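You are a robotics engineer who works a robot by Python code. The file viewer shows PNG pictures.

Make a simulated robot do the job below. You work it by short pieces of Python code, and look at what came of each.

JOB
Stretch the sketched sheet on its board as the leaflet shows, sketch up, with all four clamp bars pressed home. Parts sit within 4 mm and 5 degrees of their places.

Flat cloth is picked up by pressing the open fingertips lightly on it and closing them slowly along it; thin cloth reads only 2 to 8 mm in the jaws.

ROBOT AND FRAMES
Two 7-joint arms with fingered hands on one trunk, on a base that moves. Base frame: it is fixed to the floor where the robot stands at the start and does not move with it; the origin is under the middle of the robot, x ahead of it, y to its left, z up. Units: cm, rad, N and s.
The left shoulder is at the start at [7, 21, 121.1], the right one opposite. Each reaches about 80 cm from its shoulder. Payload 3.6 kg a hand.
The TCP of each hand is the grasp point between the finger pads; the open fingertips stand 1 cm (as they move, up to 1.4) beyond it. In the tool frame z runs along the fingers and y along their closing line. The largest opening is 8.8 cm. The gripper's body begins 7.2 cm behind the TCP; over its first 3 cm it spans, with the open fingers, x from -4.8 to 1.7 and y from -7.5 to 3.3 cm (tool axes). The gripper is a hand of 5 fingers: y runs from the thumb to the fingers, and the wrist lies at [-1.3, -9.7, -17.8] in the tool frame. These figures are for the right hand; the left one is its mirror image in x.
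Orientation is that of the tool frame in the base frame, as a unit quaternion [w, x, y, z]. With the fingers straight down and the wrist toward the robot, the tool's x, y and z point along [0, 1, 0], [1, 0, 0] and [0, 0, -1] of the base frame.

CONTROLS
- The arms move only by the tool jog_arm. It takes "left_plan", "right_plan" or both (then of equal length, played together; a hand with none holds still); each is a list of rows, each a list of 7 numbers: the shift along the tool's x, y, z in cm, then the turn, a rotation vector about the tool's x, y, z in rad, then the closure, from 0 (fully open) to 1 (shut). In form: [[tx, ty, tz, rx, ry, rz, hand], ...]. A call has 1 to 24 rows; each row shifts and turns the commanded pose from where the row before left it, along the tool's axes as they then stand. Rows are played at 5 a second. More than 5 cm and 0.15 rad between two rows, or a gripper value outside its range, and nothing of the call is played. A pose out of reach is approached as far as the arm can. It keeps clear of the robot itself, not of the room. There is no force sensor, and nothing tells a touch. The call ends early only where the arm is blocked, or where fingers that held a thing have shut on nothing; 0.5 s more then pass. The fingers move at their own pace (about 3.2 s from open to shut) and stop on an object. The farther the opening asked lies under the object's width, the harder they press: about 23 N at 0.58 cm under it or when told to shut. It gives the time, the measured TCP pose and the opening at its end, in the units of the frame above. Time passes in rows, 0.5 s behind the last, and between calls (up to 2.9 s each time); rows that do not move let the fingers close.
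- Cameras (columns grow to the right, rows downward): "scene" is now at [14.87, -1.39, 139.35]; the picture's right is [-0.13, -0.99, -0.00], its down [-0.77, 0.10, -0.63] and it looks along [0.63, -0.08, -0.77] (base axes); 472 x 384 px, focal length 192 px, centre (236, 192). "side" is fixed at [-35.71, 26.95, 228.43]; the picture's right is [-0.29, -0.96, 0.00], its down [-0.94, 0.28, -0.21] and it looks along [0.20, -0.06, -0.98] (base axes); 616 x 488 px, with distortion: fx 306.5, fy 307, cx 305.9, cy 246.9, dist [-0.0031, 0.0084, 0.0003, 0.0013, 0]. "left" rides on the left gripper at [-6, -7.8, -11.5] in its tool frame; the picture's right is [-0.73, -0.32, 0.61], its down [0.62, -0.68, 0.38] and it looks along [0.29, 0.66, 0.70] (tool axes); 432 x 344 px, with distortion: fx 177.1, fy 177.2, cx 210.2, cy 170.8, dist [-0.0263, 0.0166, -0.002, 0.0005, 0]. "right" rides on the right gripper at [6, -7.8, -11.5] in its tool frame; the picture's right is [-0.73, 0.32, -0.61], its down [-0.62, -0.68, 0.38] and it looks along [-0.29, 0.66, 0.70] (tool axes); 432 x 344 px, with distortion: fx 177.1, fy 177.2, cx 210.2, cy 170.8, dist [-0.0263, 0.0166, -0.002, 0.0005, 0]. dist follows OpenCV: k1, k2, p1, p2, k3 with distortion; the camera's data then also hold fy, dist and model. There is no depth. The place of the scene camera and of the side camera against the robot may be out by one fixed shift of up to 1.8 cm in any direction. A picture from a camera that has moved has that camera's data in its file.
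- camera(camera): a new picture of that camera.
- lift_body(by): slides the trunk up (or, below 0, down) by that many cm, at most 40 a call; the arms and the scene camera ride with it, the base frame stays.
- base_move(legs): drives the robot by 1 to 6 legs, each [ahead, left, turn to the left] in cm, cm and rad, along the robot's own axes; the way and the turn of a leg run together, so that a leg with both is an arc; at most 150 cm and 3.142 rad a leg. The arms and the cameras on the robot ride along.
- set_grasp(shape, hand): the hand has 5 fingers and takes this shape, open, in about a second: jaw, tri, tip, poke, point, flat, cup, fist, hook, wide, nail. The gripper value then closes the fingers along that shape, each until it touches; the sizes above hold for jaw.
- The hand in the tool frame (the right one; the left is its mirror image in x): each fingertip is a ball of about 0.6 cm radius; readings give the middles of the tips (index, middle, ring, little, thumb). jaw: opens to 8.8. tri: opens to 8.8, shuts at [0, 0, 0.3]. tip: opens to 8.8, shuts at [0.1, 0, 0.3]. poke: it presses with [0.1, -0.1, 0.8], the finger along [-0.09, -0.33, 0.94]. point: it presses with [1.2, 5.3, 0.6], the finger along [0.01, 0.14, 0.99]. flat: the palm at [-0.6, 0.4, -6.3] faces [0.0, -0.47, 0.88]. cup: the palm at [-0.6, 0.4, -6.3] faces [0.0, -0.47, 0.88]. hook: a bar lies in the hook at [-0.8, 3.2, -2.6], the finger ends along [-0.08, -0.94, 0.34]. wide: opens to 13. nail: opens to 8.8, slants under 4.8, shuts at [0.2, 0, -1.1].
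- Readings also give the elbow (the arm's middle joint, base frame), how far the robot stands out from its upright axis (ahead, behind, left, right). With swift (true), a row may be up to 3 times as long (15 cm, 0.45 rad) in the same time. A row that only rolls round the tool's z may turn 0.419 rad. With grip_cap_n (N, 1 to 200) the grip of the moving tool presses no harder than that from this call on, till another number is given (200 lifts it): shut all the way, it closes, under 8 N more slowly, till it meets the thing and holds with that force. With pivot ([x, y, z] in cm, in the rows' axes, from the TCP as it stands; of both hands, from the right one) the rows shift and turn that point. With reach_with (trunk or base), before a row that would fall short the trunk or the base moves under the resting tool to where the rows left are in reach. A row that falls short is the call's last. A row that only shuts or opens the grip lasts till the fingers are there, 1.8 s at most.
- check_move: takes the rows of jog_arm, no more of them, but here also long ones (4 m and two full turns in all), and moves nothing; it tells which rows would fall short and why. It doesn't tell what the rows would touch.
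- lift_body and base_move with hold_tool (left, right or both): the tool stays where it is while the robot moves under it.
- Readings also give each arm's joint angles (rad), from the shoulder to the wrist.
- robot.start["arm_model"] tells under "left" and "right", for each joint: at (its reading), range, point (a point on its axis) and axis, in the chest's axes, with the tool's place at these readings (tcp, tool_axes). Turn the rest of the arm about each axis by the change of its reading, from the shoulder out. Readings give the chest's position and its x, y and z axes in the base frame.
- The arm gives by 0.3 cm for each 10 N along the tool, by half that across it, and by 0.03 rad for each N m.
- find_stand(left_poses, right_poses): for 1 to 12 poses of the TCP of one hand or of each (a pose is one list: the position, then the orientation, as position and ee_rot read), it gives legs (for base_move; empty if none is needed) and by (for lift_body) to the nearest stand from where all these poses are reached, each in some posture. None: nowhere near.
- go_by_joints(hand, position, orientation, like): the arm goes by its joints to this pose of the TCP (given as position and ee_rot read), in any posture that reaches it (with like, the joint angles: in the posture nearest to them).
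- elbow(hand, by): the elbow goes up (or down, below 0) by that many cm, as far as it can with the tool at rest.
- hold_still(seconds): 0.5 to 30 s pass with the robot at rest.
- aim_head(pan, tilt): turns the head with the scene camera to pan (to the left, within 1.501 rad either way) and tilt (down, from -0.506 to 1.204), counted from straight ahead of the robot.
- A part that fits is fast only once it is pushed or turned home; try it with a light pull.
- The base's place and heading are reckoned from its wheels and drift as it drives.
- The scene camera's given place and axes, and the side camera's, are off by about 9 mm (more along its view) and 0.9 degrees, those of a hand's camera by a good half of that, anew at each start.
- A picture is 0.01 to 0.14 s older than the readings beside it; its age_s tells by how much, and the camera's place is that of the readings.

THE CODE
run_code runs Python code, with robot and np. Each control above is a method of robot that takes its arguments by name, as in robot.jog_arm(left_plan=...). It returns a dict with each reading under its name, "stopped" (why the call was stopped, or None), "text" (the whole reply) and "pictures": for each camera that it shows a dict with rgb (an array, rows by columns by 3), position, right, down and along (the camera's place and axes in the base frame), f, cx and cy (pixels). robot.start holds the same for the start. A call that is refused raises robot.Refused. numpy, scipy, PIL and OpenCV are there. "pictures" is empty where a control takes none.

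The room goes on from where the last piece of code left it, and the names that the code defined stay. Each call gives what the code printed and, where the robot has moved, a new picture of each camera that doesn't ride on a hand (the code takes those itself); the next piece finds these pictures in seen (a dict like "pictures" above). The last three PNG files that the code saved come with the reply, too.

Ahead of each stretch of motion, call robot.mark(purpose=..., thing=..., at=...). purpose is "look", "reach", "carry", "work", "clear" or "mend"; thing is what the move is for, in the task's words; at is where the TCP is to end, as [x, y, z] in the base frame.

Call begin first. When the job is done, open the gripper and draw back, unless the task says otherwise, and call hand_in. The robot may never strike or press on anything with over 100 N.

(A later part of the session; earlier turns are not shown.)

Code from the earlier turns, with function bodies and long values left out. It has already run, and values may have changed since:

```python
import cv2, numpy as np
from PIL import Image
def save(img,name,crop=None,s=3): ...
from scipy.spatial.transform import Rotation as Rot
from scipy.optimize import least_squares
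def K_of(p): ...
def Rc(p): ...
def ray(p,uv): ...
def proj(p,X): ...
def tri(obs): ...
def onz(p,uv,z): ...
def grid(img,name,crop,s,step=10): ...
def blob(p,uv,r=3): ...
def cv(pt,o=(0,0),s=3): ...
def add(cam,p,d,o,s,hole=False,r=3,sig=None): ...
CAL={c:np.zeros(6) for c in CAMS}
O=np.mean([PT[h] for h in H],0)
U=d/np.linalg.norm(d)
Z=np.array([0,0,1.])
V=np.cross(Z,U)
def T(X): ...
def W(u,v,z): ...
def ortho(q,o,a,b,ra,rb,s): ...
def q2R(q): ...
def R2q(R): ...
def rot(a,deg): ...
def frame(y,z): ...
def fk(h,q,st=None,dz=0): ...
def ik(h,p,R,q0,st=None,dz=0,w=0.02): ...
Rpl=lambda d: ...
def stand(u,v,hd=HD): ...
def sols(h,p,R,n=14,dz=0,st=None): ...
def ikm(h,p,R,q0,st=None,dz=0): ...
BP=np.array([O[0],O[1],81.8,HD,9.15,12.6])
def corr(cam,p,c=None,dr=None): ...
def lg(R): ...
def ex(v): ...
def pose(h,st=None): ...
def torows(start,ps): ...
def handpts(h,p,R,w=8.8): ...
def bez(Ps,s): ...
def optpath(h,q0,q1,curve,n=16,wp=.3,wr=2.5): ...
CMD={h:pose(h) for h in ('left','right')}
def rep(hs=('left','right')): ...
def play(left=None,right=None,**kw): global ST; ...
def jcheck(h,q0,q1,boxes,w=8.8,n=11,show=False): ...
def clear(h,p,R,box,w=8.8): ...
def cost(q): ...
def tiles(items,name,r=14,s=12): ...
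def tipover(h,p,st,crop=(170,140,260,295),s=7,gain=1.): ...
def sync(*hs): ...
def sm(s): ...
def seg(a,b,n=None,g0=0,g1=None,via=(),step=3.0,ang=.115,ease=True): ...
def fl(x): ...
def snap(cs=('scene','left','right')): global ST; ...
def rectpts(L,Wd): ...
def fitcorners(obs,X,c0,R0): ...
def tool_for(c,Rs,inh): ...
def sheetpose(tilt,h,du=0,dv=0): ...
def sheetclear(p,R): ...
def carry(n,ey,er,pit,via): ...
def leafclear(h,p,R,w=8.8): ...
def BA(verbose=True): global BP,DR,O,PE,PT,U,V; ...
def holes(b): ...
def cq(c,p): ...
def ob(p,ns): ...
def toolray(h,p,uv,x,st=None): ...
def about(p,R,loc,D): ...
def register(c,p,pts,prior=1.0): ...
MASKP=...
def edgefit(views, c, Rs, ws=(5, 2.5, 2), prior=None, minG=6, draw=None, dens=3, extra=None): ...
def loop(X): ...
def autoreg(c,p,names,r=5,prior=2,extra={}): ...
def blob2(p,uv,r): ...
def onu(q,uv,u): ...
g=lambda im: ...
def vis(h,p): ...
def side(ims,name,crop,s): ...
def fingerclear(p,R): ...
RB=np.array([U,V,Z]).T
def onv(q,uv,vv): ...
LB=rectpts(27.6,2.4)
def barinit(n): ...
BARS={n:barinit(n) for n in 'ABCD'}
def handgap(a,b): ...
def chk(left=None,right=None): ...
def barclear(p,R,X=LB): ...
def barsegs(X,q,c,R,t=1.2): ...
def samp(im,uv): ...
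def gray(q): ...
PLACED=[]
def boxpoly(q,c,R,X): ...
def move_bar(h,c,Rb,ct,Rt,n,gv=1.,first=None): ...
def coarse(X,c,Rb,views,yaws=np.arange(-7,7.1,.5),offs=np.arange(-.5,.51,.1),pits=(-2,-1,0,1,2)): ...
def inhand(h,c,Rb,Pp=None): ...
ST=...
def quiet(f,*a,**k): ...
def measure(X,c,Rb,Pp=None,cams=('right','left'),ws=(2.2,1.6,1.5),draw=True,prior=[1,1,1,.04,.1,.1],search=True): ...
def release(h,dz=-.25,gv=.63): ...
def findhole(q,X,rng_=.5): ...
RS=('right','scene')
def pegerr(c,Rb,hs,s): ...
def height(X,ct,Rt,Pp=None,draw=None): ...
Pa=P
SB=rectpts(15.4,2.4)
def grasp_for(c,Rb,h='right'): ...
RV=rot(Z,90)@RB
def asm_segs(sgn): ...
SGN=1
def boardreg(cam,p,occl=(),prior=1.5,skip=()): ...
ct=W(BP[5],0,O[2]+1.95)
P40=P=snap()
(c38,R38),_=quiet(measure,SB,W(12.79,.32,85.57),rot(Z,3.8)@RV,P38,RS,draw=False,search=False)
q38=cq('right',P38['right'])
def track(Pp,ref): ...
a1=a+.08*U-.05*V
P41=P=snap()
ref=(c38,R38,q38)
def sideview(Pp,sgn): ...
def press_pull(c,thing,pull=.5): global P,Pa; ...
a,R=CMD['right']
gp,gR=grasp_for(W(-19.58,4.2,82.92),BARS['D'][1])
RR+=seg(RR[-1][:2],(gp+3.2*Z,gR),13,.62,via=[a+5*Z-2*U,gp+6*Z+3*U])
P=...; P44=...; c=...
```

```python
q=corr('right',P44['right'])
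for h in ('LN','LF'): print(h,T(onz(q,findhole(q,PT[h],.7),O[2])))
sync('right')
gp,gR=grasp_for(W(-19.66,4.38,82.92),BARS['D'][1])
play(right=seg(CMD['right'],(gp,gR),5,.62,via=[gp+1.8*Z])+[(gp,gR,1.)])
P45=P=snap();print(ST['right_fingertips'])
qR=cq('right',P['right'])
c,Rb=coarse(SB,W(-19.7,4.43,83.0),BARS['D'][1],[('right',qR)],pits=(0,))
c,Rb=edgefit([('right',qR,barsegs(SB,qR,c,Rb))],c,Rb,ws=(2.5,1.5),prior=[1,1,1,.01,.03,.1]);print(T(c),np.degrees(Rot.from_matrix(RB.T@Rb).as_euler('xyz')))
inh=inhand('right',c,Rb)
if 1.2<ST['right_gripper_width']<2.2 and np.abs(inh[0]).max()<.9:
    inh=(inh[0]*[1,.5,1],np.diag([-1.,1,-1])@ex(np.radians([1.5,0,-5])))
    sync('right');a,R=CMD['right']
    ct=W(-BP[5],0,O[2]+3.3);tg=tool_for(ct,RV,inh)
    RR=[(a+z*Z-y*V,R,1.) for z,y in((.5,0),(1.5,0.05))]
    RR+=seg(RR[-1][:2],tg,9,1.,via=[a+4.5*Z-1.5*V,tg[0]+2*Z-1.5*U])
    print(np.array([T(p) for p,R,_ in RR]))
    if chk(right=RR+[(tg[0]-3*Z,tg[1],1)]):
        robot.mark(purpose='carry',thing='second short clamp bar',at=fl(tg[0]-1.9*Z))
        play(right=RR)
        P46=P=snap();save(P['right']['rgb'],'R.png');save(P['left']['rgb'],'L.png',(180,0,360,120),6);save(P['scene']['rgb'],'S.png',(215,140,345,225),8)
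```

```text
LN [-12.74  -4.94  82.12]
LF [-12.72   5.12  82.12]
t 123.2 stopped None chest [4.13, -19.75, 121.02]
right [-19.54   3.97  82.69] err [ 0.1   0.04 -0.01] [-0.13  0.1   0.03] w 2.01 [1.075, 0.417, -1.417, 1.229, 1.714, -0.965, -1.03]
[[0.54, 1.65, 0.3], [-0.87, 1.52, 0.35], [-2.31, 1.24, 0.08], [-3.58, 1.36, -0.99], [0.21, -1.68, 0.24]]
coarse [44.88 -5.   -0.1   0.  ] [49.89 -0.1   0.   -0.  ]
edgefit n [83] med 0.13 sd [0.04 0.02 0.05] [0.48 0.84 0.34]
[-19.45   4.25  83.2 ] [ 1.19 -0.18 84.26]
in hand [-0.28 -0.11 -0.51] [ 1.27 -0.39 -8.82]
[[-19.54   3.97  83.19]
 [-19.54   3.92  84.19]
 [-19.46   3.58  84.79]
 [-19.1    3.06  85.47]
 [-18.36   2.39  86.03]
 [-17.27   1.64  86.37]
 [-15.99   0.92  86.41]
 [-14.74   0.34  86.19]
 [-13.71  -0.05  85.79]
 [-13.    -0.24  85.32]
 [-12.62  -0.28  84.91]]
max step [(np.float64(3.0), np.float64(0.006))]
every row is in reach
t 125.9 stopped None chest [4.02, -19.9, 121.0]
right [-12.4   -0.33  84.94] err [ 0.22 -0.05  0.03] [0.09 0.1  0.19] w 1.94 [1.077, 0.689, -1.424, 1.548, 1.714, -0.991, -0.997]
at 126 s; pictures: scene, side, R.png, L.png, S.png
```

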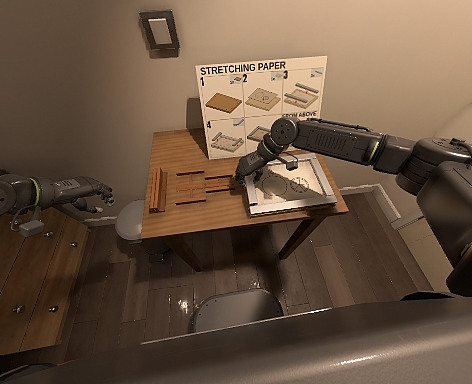

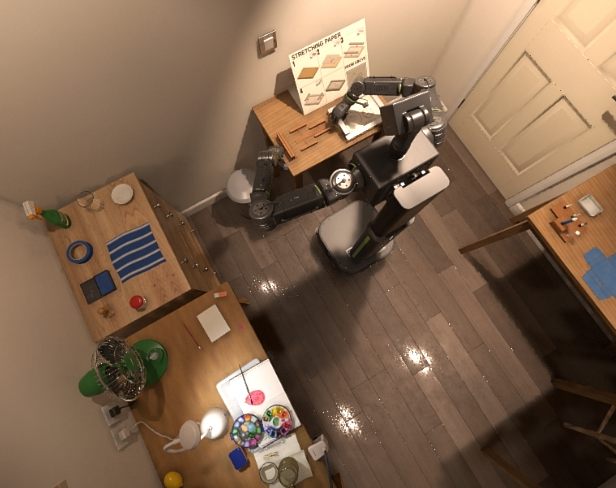

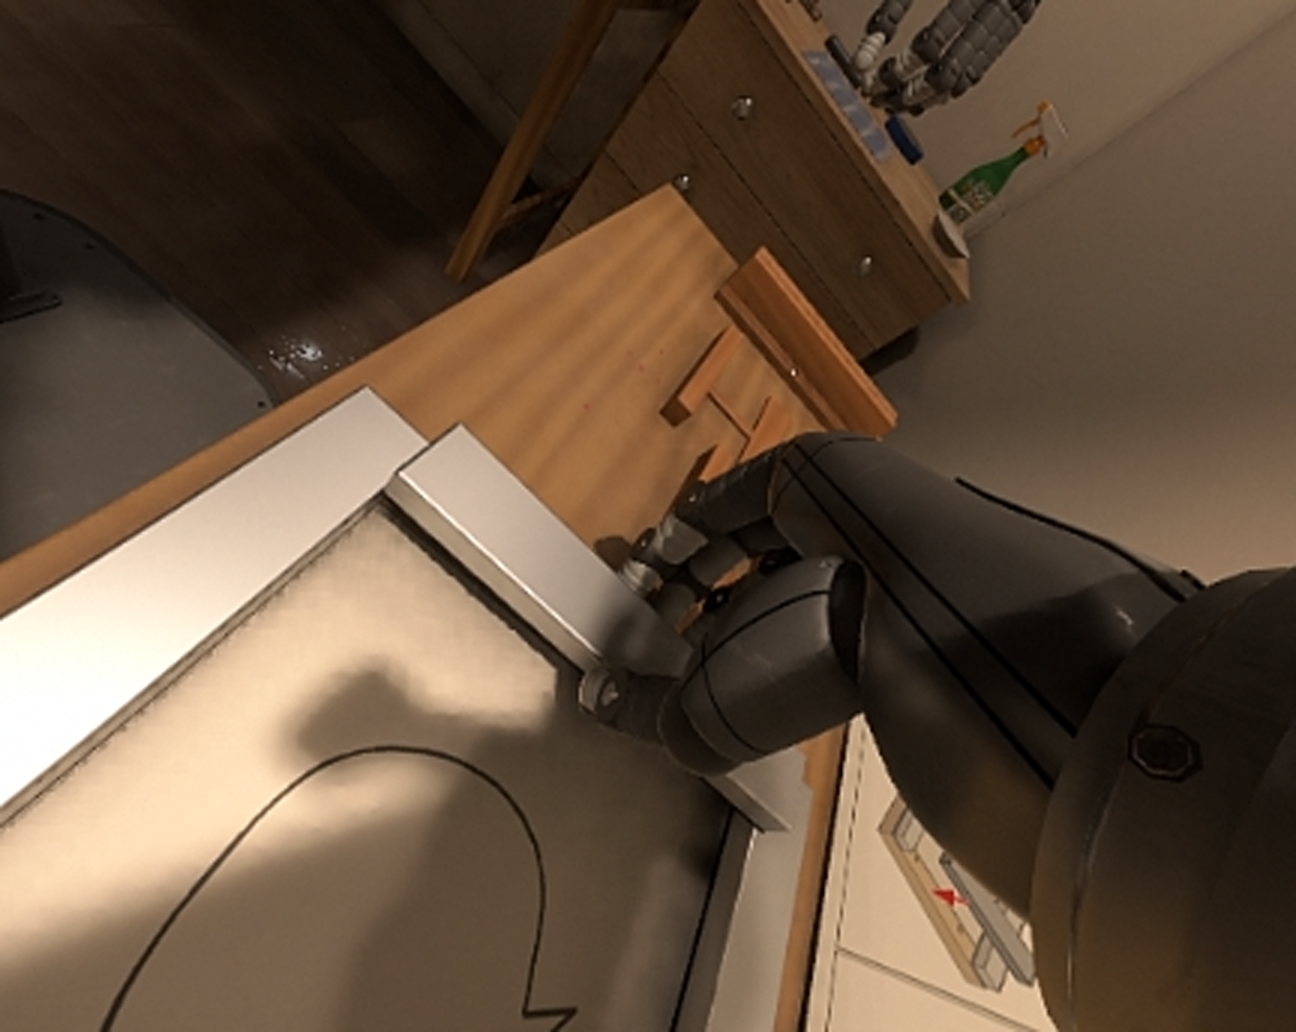

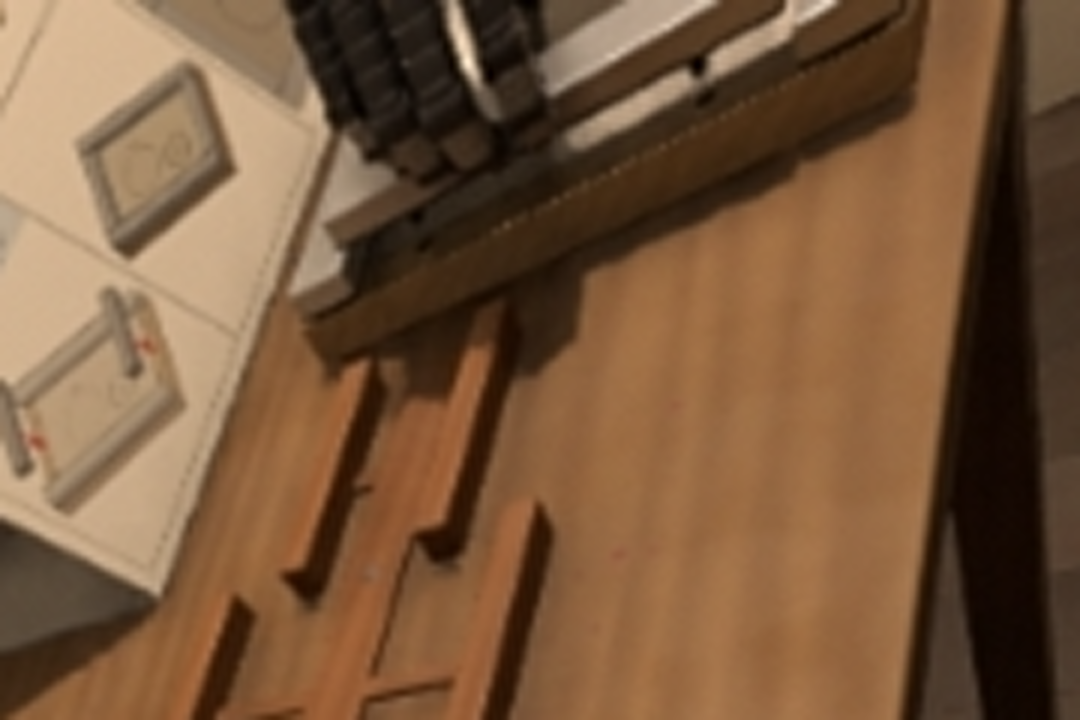

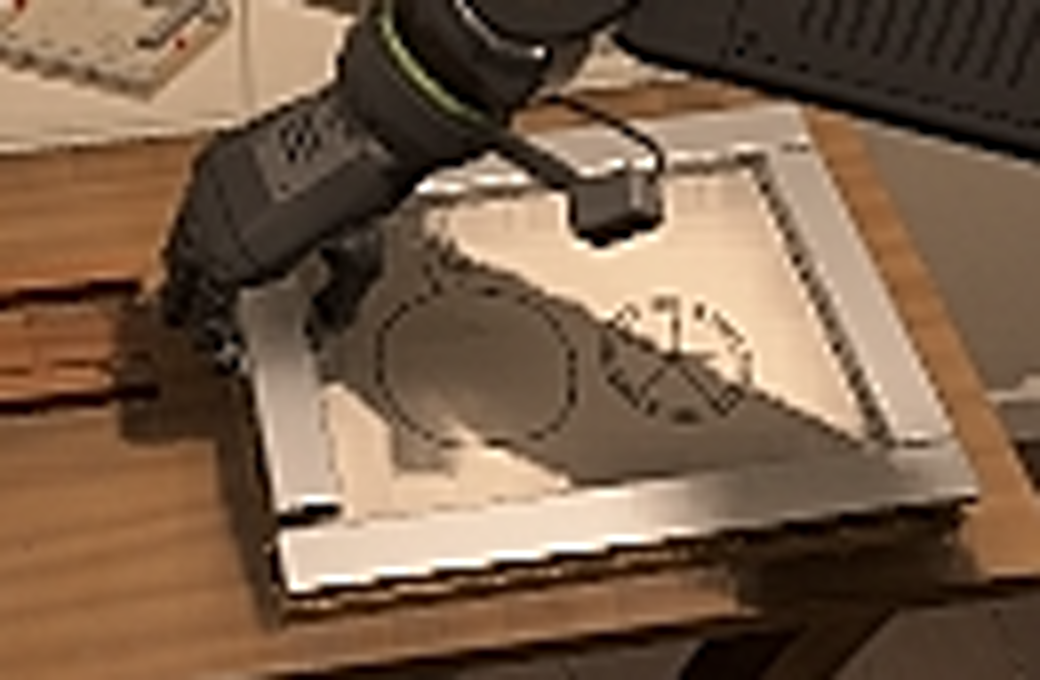

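```python
import inspect
SGN=-1
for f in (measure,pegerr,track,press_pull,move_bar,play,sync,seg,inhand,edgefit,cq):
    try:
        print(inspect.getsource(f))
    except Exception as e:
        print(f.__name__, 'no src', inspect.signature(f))
print(T(ct), SB)
c,Rb=measure(SB,ct,RV,cams=RS)
print(T(c)); print(pegerr(c,Rb,('LN','LF'),5))
```

```text
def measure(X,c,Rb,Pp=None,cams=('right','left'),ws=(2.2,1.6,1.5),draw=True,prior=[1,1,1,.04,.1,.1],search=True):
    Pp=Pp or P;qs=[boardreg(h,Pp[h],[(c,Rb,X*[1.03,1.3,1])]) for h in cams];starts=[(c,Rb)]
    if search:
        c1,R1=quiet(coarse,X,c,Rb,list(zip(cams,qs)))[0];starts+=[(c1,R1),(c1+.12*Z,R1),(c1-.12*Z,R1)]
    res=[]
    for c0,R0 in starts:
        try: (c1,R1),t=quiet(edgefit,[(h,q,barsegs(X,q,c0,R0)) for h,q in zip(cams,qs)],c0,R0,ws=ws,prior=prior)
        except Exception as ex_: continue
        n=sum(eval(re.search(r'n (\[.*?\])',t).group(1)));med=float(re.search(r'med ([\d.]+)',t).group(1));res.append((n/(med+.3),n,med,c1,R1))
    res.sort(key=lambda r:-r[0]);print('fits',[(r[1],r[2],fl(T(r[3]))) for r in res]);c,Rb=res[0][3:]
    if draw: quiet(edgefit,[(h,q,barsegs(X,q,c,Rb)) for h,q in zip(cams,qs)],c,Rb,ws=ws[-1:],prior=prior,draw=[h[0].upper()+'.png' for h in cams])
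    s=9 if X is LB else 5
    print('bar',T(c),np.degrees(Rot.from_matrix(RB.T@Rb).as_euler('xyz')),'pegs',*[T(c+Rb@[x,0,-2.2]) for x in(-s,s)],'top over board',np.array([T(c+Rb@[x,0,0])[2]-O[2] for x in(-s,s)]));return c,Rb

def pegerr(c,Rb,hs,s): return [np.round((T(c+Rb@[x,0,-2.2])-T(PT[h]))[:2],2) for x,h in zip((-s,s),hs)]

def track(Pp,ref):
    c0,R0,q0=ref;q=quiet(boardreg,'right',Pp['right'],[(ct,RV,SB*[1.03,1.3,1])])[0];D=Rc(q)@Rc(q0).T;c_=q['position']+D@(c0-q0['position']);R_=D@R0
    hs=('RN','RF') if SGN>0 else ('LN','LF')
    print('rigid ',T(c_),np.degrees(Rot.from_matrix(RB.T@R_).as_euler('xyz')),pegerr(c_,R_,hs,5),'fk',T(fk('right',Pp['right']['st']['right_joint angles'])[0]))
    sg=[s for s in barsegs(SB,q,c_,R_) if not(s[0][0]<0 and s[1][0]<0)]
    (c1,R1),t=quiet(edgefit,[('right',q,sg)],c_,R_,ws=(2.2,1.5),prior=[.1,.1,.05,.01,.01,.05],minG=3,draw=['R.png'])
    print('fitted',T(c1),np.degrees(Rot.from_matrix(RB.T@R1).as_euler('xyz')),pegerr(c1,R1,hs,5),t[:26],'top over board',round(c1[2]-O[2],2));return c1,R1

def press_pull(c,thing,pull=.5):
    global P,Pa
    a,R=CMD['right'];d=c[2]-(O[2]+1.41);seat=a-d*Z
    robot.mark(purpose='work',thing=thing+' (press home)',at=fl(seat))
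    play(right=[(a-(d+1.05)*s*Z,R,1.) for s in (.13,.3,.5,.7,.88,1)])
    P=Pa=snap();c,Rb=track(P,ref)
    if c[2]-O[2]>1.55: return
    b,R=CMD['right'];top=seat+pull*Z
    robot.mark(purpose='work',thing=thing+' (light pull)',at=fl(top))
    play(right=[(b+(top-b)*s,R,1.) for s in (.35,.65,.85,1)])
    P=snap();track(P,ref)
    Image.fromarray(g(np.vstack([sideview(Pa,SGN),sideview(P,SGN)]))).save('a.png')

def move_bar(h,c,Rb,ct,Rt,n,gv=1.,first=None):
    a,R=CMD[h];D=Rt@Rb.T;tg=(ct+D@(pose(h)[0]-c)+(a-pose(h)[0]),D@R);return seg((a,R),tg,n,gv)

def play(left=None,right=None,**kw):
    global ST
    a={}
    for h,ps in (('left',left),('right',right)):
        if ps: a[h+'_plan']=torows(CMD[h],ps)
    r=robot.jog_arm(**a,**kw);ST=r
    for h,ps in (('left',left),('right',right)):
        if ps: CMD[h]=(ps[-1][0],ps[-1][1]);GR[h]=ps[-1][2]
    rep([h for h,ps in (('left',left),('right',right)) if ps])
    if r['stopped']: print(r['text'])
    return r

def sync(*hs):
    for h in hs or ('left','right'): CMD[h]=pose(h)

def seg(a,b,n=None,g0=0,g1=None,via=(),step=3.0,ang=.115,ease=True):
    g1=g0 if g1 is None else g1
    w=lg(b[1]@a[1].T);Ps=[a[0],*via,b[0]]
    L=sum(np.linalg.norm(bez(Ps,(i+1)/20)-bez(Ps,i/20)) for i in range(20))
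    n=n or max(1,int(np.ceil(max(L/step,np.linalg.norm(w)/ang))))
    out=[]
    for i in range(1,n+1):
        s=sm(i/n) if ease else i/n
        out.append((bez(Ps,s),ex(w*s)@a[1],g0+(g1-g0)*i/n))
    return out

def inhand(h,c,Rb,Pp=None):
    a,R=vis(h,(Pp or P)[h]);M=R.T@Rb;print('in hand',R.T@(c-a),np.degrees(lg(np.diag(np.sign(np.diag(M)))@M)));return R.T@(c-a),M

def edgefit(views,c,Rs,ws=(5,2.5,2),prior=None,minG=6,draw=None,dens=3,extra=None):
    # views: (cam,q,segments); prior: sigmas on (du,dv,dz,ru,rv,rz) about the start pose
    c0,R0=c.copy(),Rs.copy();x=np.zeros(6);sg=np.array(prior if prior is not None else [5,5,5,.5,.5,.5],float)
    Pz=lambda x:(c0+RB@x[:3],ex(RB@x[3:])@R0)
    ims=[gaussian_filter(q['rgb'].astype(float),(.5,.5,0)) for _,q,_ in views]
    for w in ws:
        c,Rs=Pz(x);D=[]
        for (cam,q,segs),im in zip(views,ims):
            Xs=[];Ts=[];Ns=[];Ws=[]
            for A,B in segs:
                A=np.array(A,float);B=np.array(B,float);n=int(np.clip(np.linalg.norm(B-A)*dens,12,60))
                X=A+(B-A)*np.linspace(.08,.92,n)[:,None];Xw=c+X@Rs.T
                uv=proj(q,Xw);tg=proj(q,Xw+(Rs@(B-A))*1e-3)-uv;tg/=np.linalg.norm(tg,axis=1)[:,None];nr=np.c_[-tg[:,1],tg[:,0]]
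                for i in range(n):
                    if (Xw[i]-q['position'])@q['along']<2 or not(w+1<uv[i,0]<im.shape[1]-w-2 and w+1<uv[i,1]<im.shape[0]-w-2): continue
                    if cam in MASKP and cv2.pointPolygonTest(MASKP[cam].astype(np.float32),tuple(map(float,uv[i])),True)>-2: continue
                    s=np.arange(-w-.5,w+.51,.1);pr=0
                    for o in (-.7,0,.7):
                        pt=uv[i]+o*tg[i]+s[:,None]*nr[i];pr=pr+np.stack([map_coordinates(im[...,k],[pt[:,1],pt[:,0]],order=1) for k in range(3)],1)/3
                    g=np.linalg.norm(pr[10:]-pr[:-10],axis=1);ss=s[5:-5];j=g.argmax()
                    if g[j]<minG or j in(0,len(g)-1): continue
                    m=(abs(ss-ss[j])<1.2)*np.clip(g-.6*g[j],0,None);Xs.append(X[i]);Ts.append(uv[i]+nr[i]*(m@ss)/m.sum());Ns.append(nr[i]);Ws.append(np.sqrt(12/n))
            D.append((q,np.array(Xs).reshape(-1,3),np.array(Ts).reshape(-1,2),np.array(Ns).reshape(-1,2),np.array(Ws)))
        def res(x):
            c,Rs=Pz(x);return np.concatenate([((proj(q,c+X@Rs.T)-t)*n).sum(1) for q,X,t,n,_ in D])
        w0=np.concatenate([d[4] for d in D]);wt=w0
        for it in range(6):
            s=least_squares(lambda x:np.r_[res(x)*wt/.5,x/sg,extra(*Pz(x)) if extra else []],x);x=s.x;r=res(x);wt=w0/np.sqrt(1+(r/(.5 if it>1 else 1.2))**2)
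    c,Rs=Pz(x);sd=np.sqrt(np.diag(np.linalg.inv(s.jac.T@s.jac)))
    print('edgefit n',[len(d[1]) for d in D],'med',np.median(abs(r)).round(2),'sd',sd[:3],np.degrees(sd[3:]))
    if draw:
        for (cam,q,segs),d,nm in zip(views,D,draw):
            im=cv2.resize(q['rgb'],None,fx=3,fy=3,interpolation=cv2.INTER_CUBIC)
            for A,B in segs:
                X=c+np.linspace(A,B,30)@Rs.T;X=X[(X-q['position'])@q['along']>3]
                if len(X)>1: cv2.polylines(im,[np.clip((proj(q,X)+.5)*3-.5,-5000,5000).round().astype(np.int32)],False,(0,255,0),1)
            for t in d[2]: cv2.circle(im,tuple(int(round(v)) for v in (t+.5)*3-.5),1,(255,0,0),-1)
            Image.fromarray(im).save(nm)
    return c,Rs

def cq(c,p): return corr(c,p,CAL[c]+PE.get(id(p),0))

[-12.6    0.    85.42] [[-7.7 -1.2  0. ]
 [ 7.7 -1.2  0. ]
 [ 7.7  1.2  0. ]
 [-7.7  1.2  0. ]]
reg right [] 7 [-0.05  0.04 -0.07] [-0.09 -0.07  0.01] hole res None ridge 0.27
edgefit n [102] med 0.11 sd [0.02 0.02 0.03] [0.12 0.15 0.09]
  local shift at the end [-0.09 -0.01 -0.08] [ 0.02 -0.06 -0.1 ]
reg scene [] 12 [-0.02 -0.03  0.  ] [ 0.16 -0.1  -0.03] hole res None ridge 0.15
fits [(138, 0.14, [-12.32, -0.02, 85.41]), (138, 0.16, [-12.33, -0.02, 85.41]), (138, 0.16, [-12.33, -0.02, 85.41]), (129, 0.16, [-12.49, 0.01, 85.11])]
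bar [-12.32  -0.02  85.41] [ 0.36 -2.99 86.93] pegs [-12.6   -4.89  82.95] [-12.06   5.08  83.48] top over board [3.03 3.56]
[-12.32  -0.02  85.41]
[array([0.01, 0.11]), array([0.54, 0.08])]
at 126 s; pictures: R.png, S.png
```

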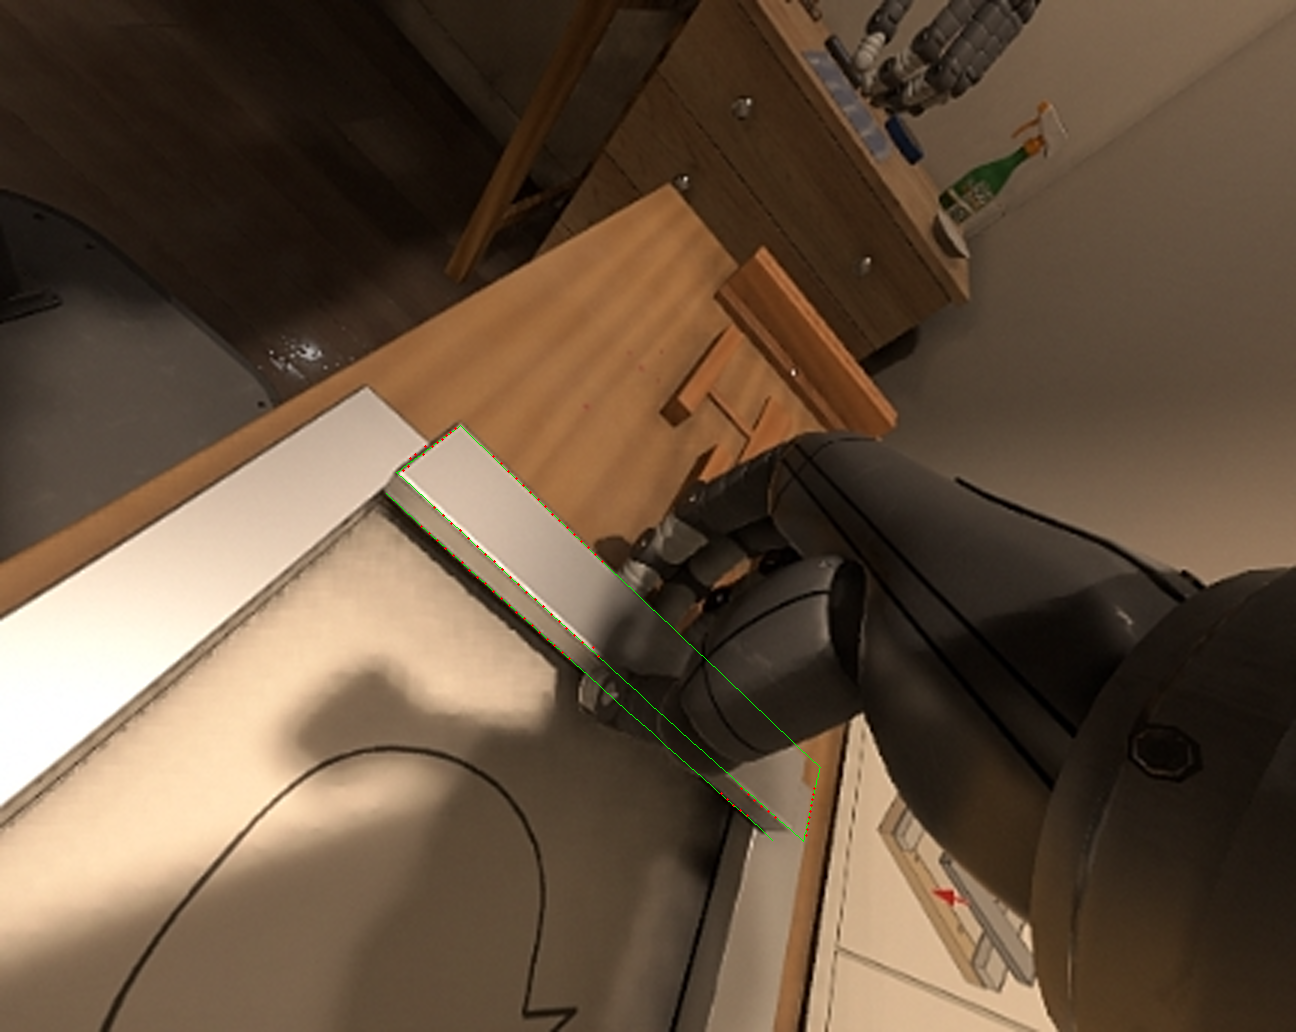

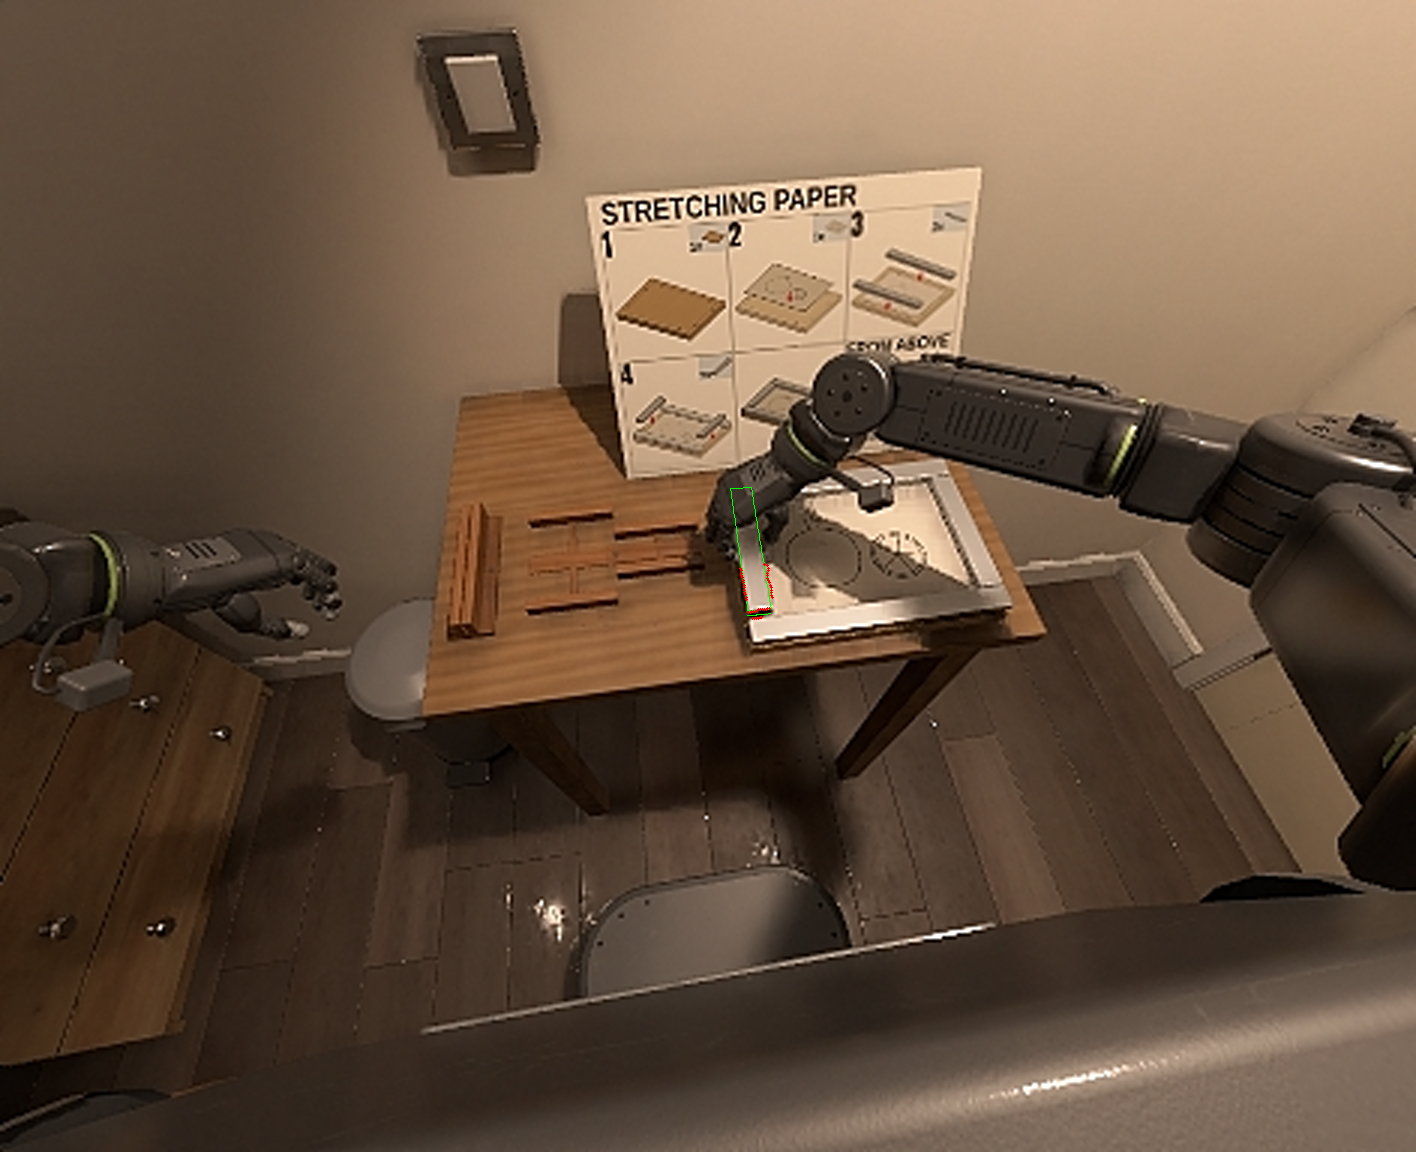

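```python
ref=(c,Rb,cq('right',P['right']))
cD,RD=c,Rb
inhand('right',c,Rb)
ql=cq('left',P['left'])
im=cv2.resize(ql['rgb'][0:120,180:360],None,fx=7,fy=7,interpolation=cv2.INTER_CUBIC)
im0=im.copy()
def px(X): return ((proj(ql,np.atleast_2d(X))-[180,0]+.5)*7-.5).round().astype(np.int32)
cv2.polylines(im,[px(c+SB@Rb.T)],True,(0,255,0),1)
for x in(-5,5):
    cv2.circle(im,tuple(map(int,px(c+Rb@[x,0,-2.2])[0])),3,(255,0,0),1)
for h in('LN','LF'):
    cv2.circle(im,tuple(map(int,px(PT[h])[0])),3,(0,0,255),1)
Image.fromarray(g(np.vstack([im0,im]))).save('a.png')
```

```text
in hand [-0.33  0.1  -0.41] [ 1.57 -3.08 -8.34]
at 126 s; pictures: a.png
```

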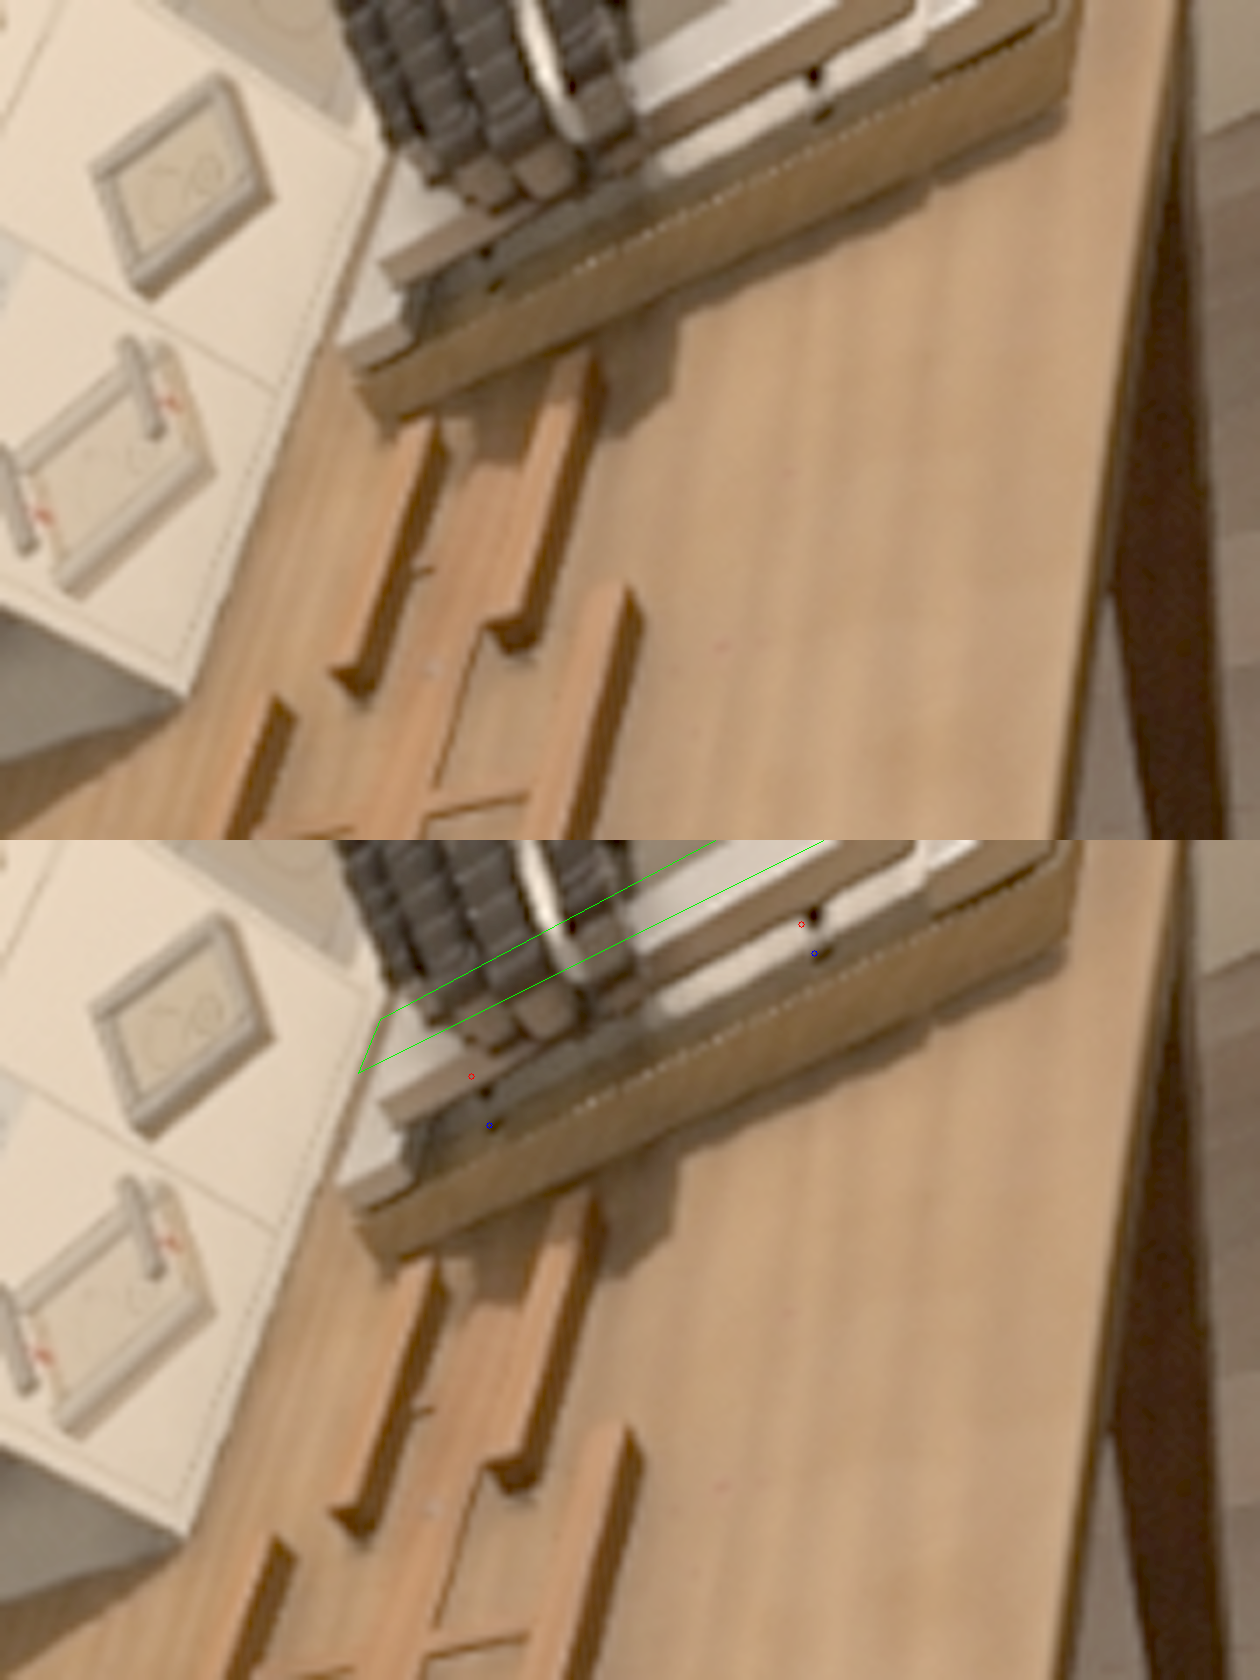

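```python
print(BP, LB, PLACED[0][0] if PLACED else None, MASKP.keys())
for pl in PLACED: print(T(pl[0]))
im=ortho(ql,W(-13.8,0,0),-V,Z,(-12,12),(79,87),55)
Image.fromarray(g(im)).save('a.png')
save(g(P['right']['rgb']),'b.png',(220,230,300,300),12)
```

```text
[ 56.47 -28.37  82.12   0.26   9.11  12.6 ] [[-13.8  -1.2   0. ]
 [ 13.8  -1.2   0. ]
 [ 13.8   1.2   0. ]
 [-13.8   1.2   0. ]] [ 65.27 -26.02  83.53] dict_keys(['right', 'left', 'scene'])
[-0.    9.11 83.53]
[-0.   -9.11 83.53]
[12.6  -0.   83.53]
at 126 s; pictures: a.png, b.png
```

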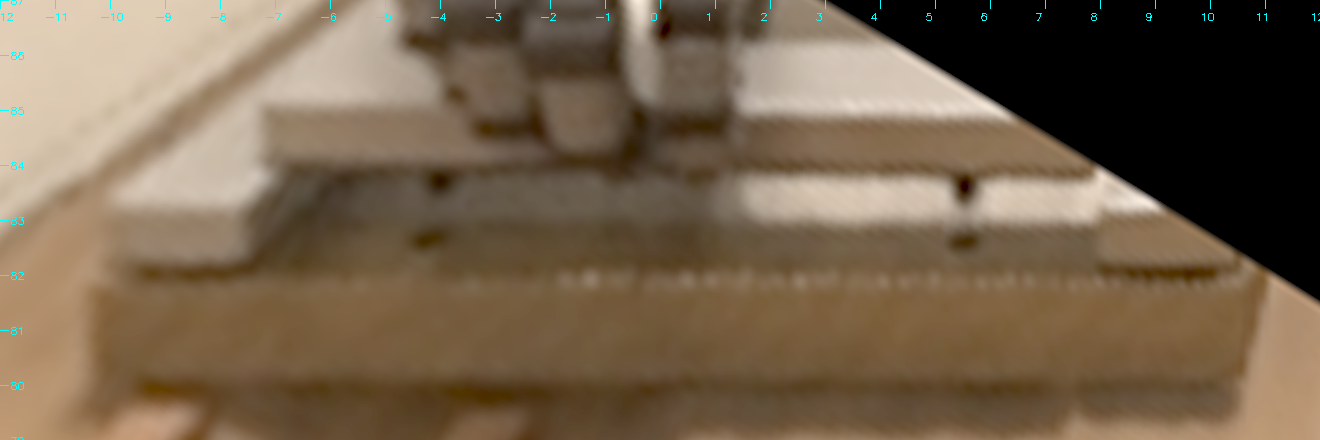

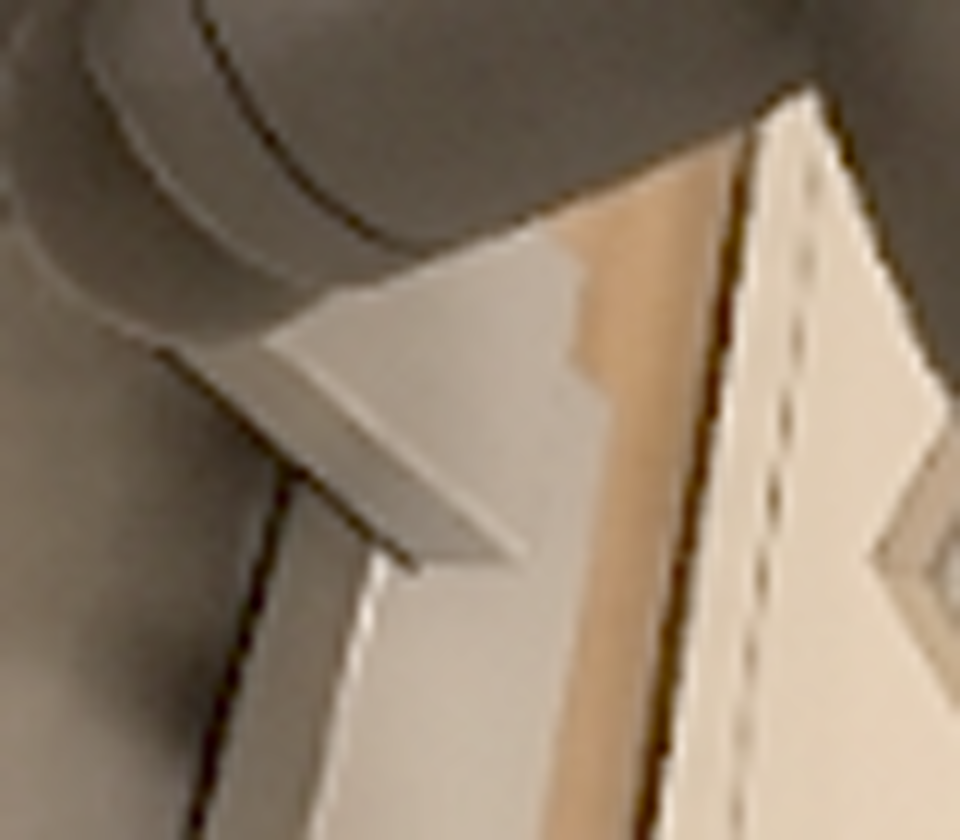

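```python
qr=cq('right',P['right']);qs=cq('scene',P['scene'])
print(RB.T@RV)
pts=np.array([[-7.7,-1.2,0],[-7.7,1.2,0],[7.7,-1.2,0],[7.7,1.2,0],[7.7,-1.2,-1.2]])
uv=np.array([[132.3,157.],[153.0,141.3],[263.46,276.9],[268.54,251.4],[253.9,276.6]])
def f(x): return np.r_[(proj(qr,ct+RB@x[:3]+pts@(ex(RB@x[3:])@RV).T)-uv).ravel()/.4,x[3:5]/.05]
s=least_squares(f,np.zeros(6));c=ct+RB@s.x[:3];Rb=ex(RB@s.x[3:])@RV
print(T(c),np.degrees(s.x[3:]),(s.fun[:10]*.4).round(2),pegerr(c,Rb,('LN','LF'),5))
def leftreg(p,draw=None):
    PE.pop(id(p),None);q=cq('left',p);c0=W(-13,0,O[2]);z=1.41;v0=BP[4]-1.2;v1=BP[4]+1.2
    sg=[((-1,-10.5,-2),(-1,10.5,-2)),((-1,10.5,-2),(-1,10.5,0)),((-1,-10.5,-2),(-1,-10.5,0)),((-.8,v0,z),(-.8,v1,z)),((-.8,-v0,z),(-.8,-v1,z)),((-.8,v1,z),(8,v1,z)),((-.8,v0,z),(-.8,v0,.2)),((-.8,v1,z),(-.8,v1,.2))]
    hs=[(PT[h],findhole(q,PT[h]-.25*V,.35)) for h in('LN','LF')];hs=[(RB.T@(X-c0),u) for X,u in hs if u is not None]
    extra=(lambda c,R:np.concatenate([(proj(q,c+R@X)[0]-u)/.15 for X,u in hs])) if hs else None
    c1,R1=edgefit([('x',q,sg)],c0-.2*V,RB,ws=(2,1.6,1.3),prior=[.1,.4,.3,.01,.005,.005],draw=draw,extra=extra,minG=4)
    print(len(hs),extra(c1,R1)*.15 if hs else None,T(c1),np.degrees(lg(RB.T@R1)))
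    D=RB@R1.T;pos=c0+D@(q['position']-c1);Rn=D@Rc(q);R0=Rc(p)
    PE[id(p)]=np.r_[R0.T@(pos-p['position']),lg(R0.T@Rn)]-CAL['left'];return cq('left',p)
ql=leftreg(P['left'],['L.png']);QL=ql
Image.open('L.png').crop((600,0,1050,220)).resize((1350,660),Image.BICUBIC).save('a.png')
LS=[((-7.7,1.2,0),(-1.5,1.2,0)),((-7.7,1.2,-1.2),(-1.5,1.2,-1.2)),((4.5,1.2,0),(7.7,1.2,0)),((3,1.2,-1.2),(7.7,1.2,-1.2)),((7.7,1.2,0),(7.7,1.2,-1.2)),((-7.7,-1.2,0),(-1.5,-1.2,0))]
for vs in ([('right',qr,barsegs(SB,qr,c,Rb))],[('right',qr,barsegs(SB,qr,c,Rb)),('x',ql,LS)],[('right',qr,barsegs(SB,qr,c,Rb)),('x',ql,LS),('scene',qs,barsegs(SB,qs,c,Rb))]):
    c1,R1=edgefit(vs,c,Rb,ws=(1.8,1.5,1.3),prior=[1,1,1,.1,.04,.1],draw=['R.png','L.png','S.png'][:len(vs)] if len(vs)==2 else None)
    print(T(c1),np.degrees(Rot.from_matrix(RB.T@R1).as_euler('xyz')),pegerr(c1,R1,('LN','LF'),5))
    if len(vs)==2: c2,R2=c1,R1
Image.open('L.png').crop((600,0,1050,220)).resize((1350,660),Image.BICUBIC).save('L.png')
```

```text
[[ 0. -1.  0.]
 [ 1.  0.  0.]
 [ 0.  0.  1.]]
[-12.47   0.02  85.18] [ 0.51 -1.38 -1.7 ] [ 0.1   0.04 -0.24 -0.1   0.34 -0.5  -0.02  1.09 -0.19 -0.45] [array([0.04, 0.04]), array([0.33, 0.03])]
edgefit n [108] med 0.42 sd [0.07 0.03 0.04] [0.19 0.26 0.22]
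2 [ 0.1  -0.12  0.14  0.27] [-12.92  -0.21  81.93] [ 0.08 -0.05 -0.15]
edgefit n [82] med 0.07 sd [0.05 0.03 0.07] [0.69 0.86 0.43]
[-12.41   0.06  85.23] [ 0.05  0.48 88.76] [array([0.08, 0.04]), array([0.3 , 0.04])]
edgefit n [85, 70] med 0.21 sd [0.01 0.01 0.01] [0.15 0.79 0.18]
[-12.47   0.03  85.13] [-1.03 -0.42 88.23] [array([0.02, 0.05]), array([0.33, 0.04])]
edgefit n [85, 70, 48] med 0.18 sd [0.01 0.01 0.01] [0.14 0.78 0.17]
[-12.48   0.02  85.13] [-0.87 -0.54 88.26] [array([0.01, 0.04]), array([0.31, 0.04])]
at 126 s; pictures: a.png, R.png, L.png
```

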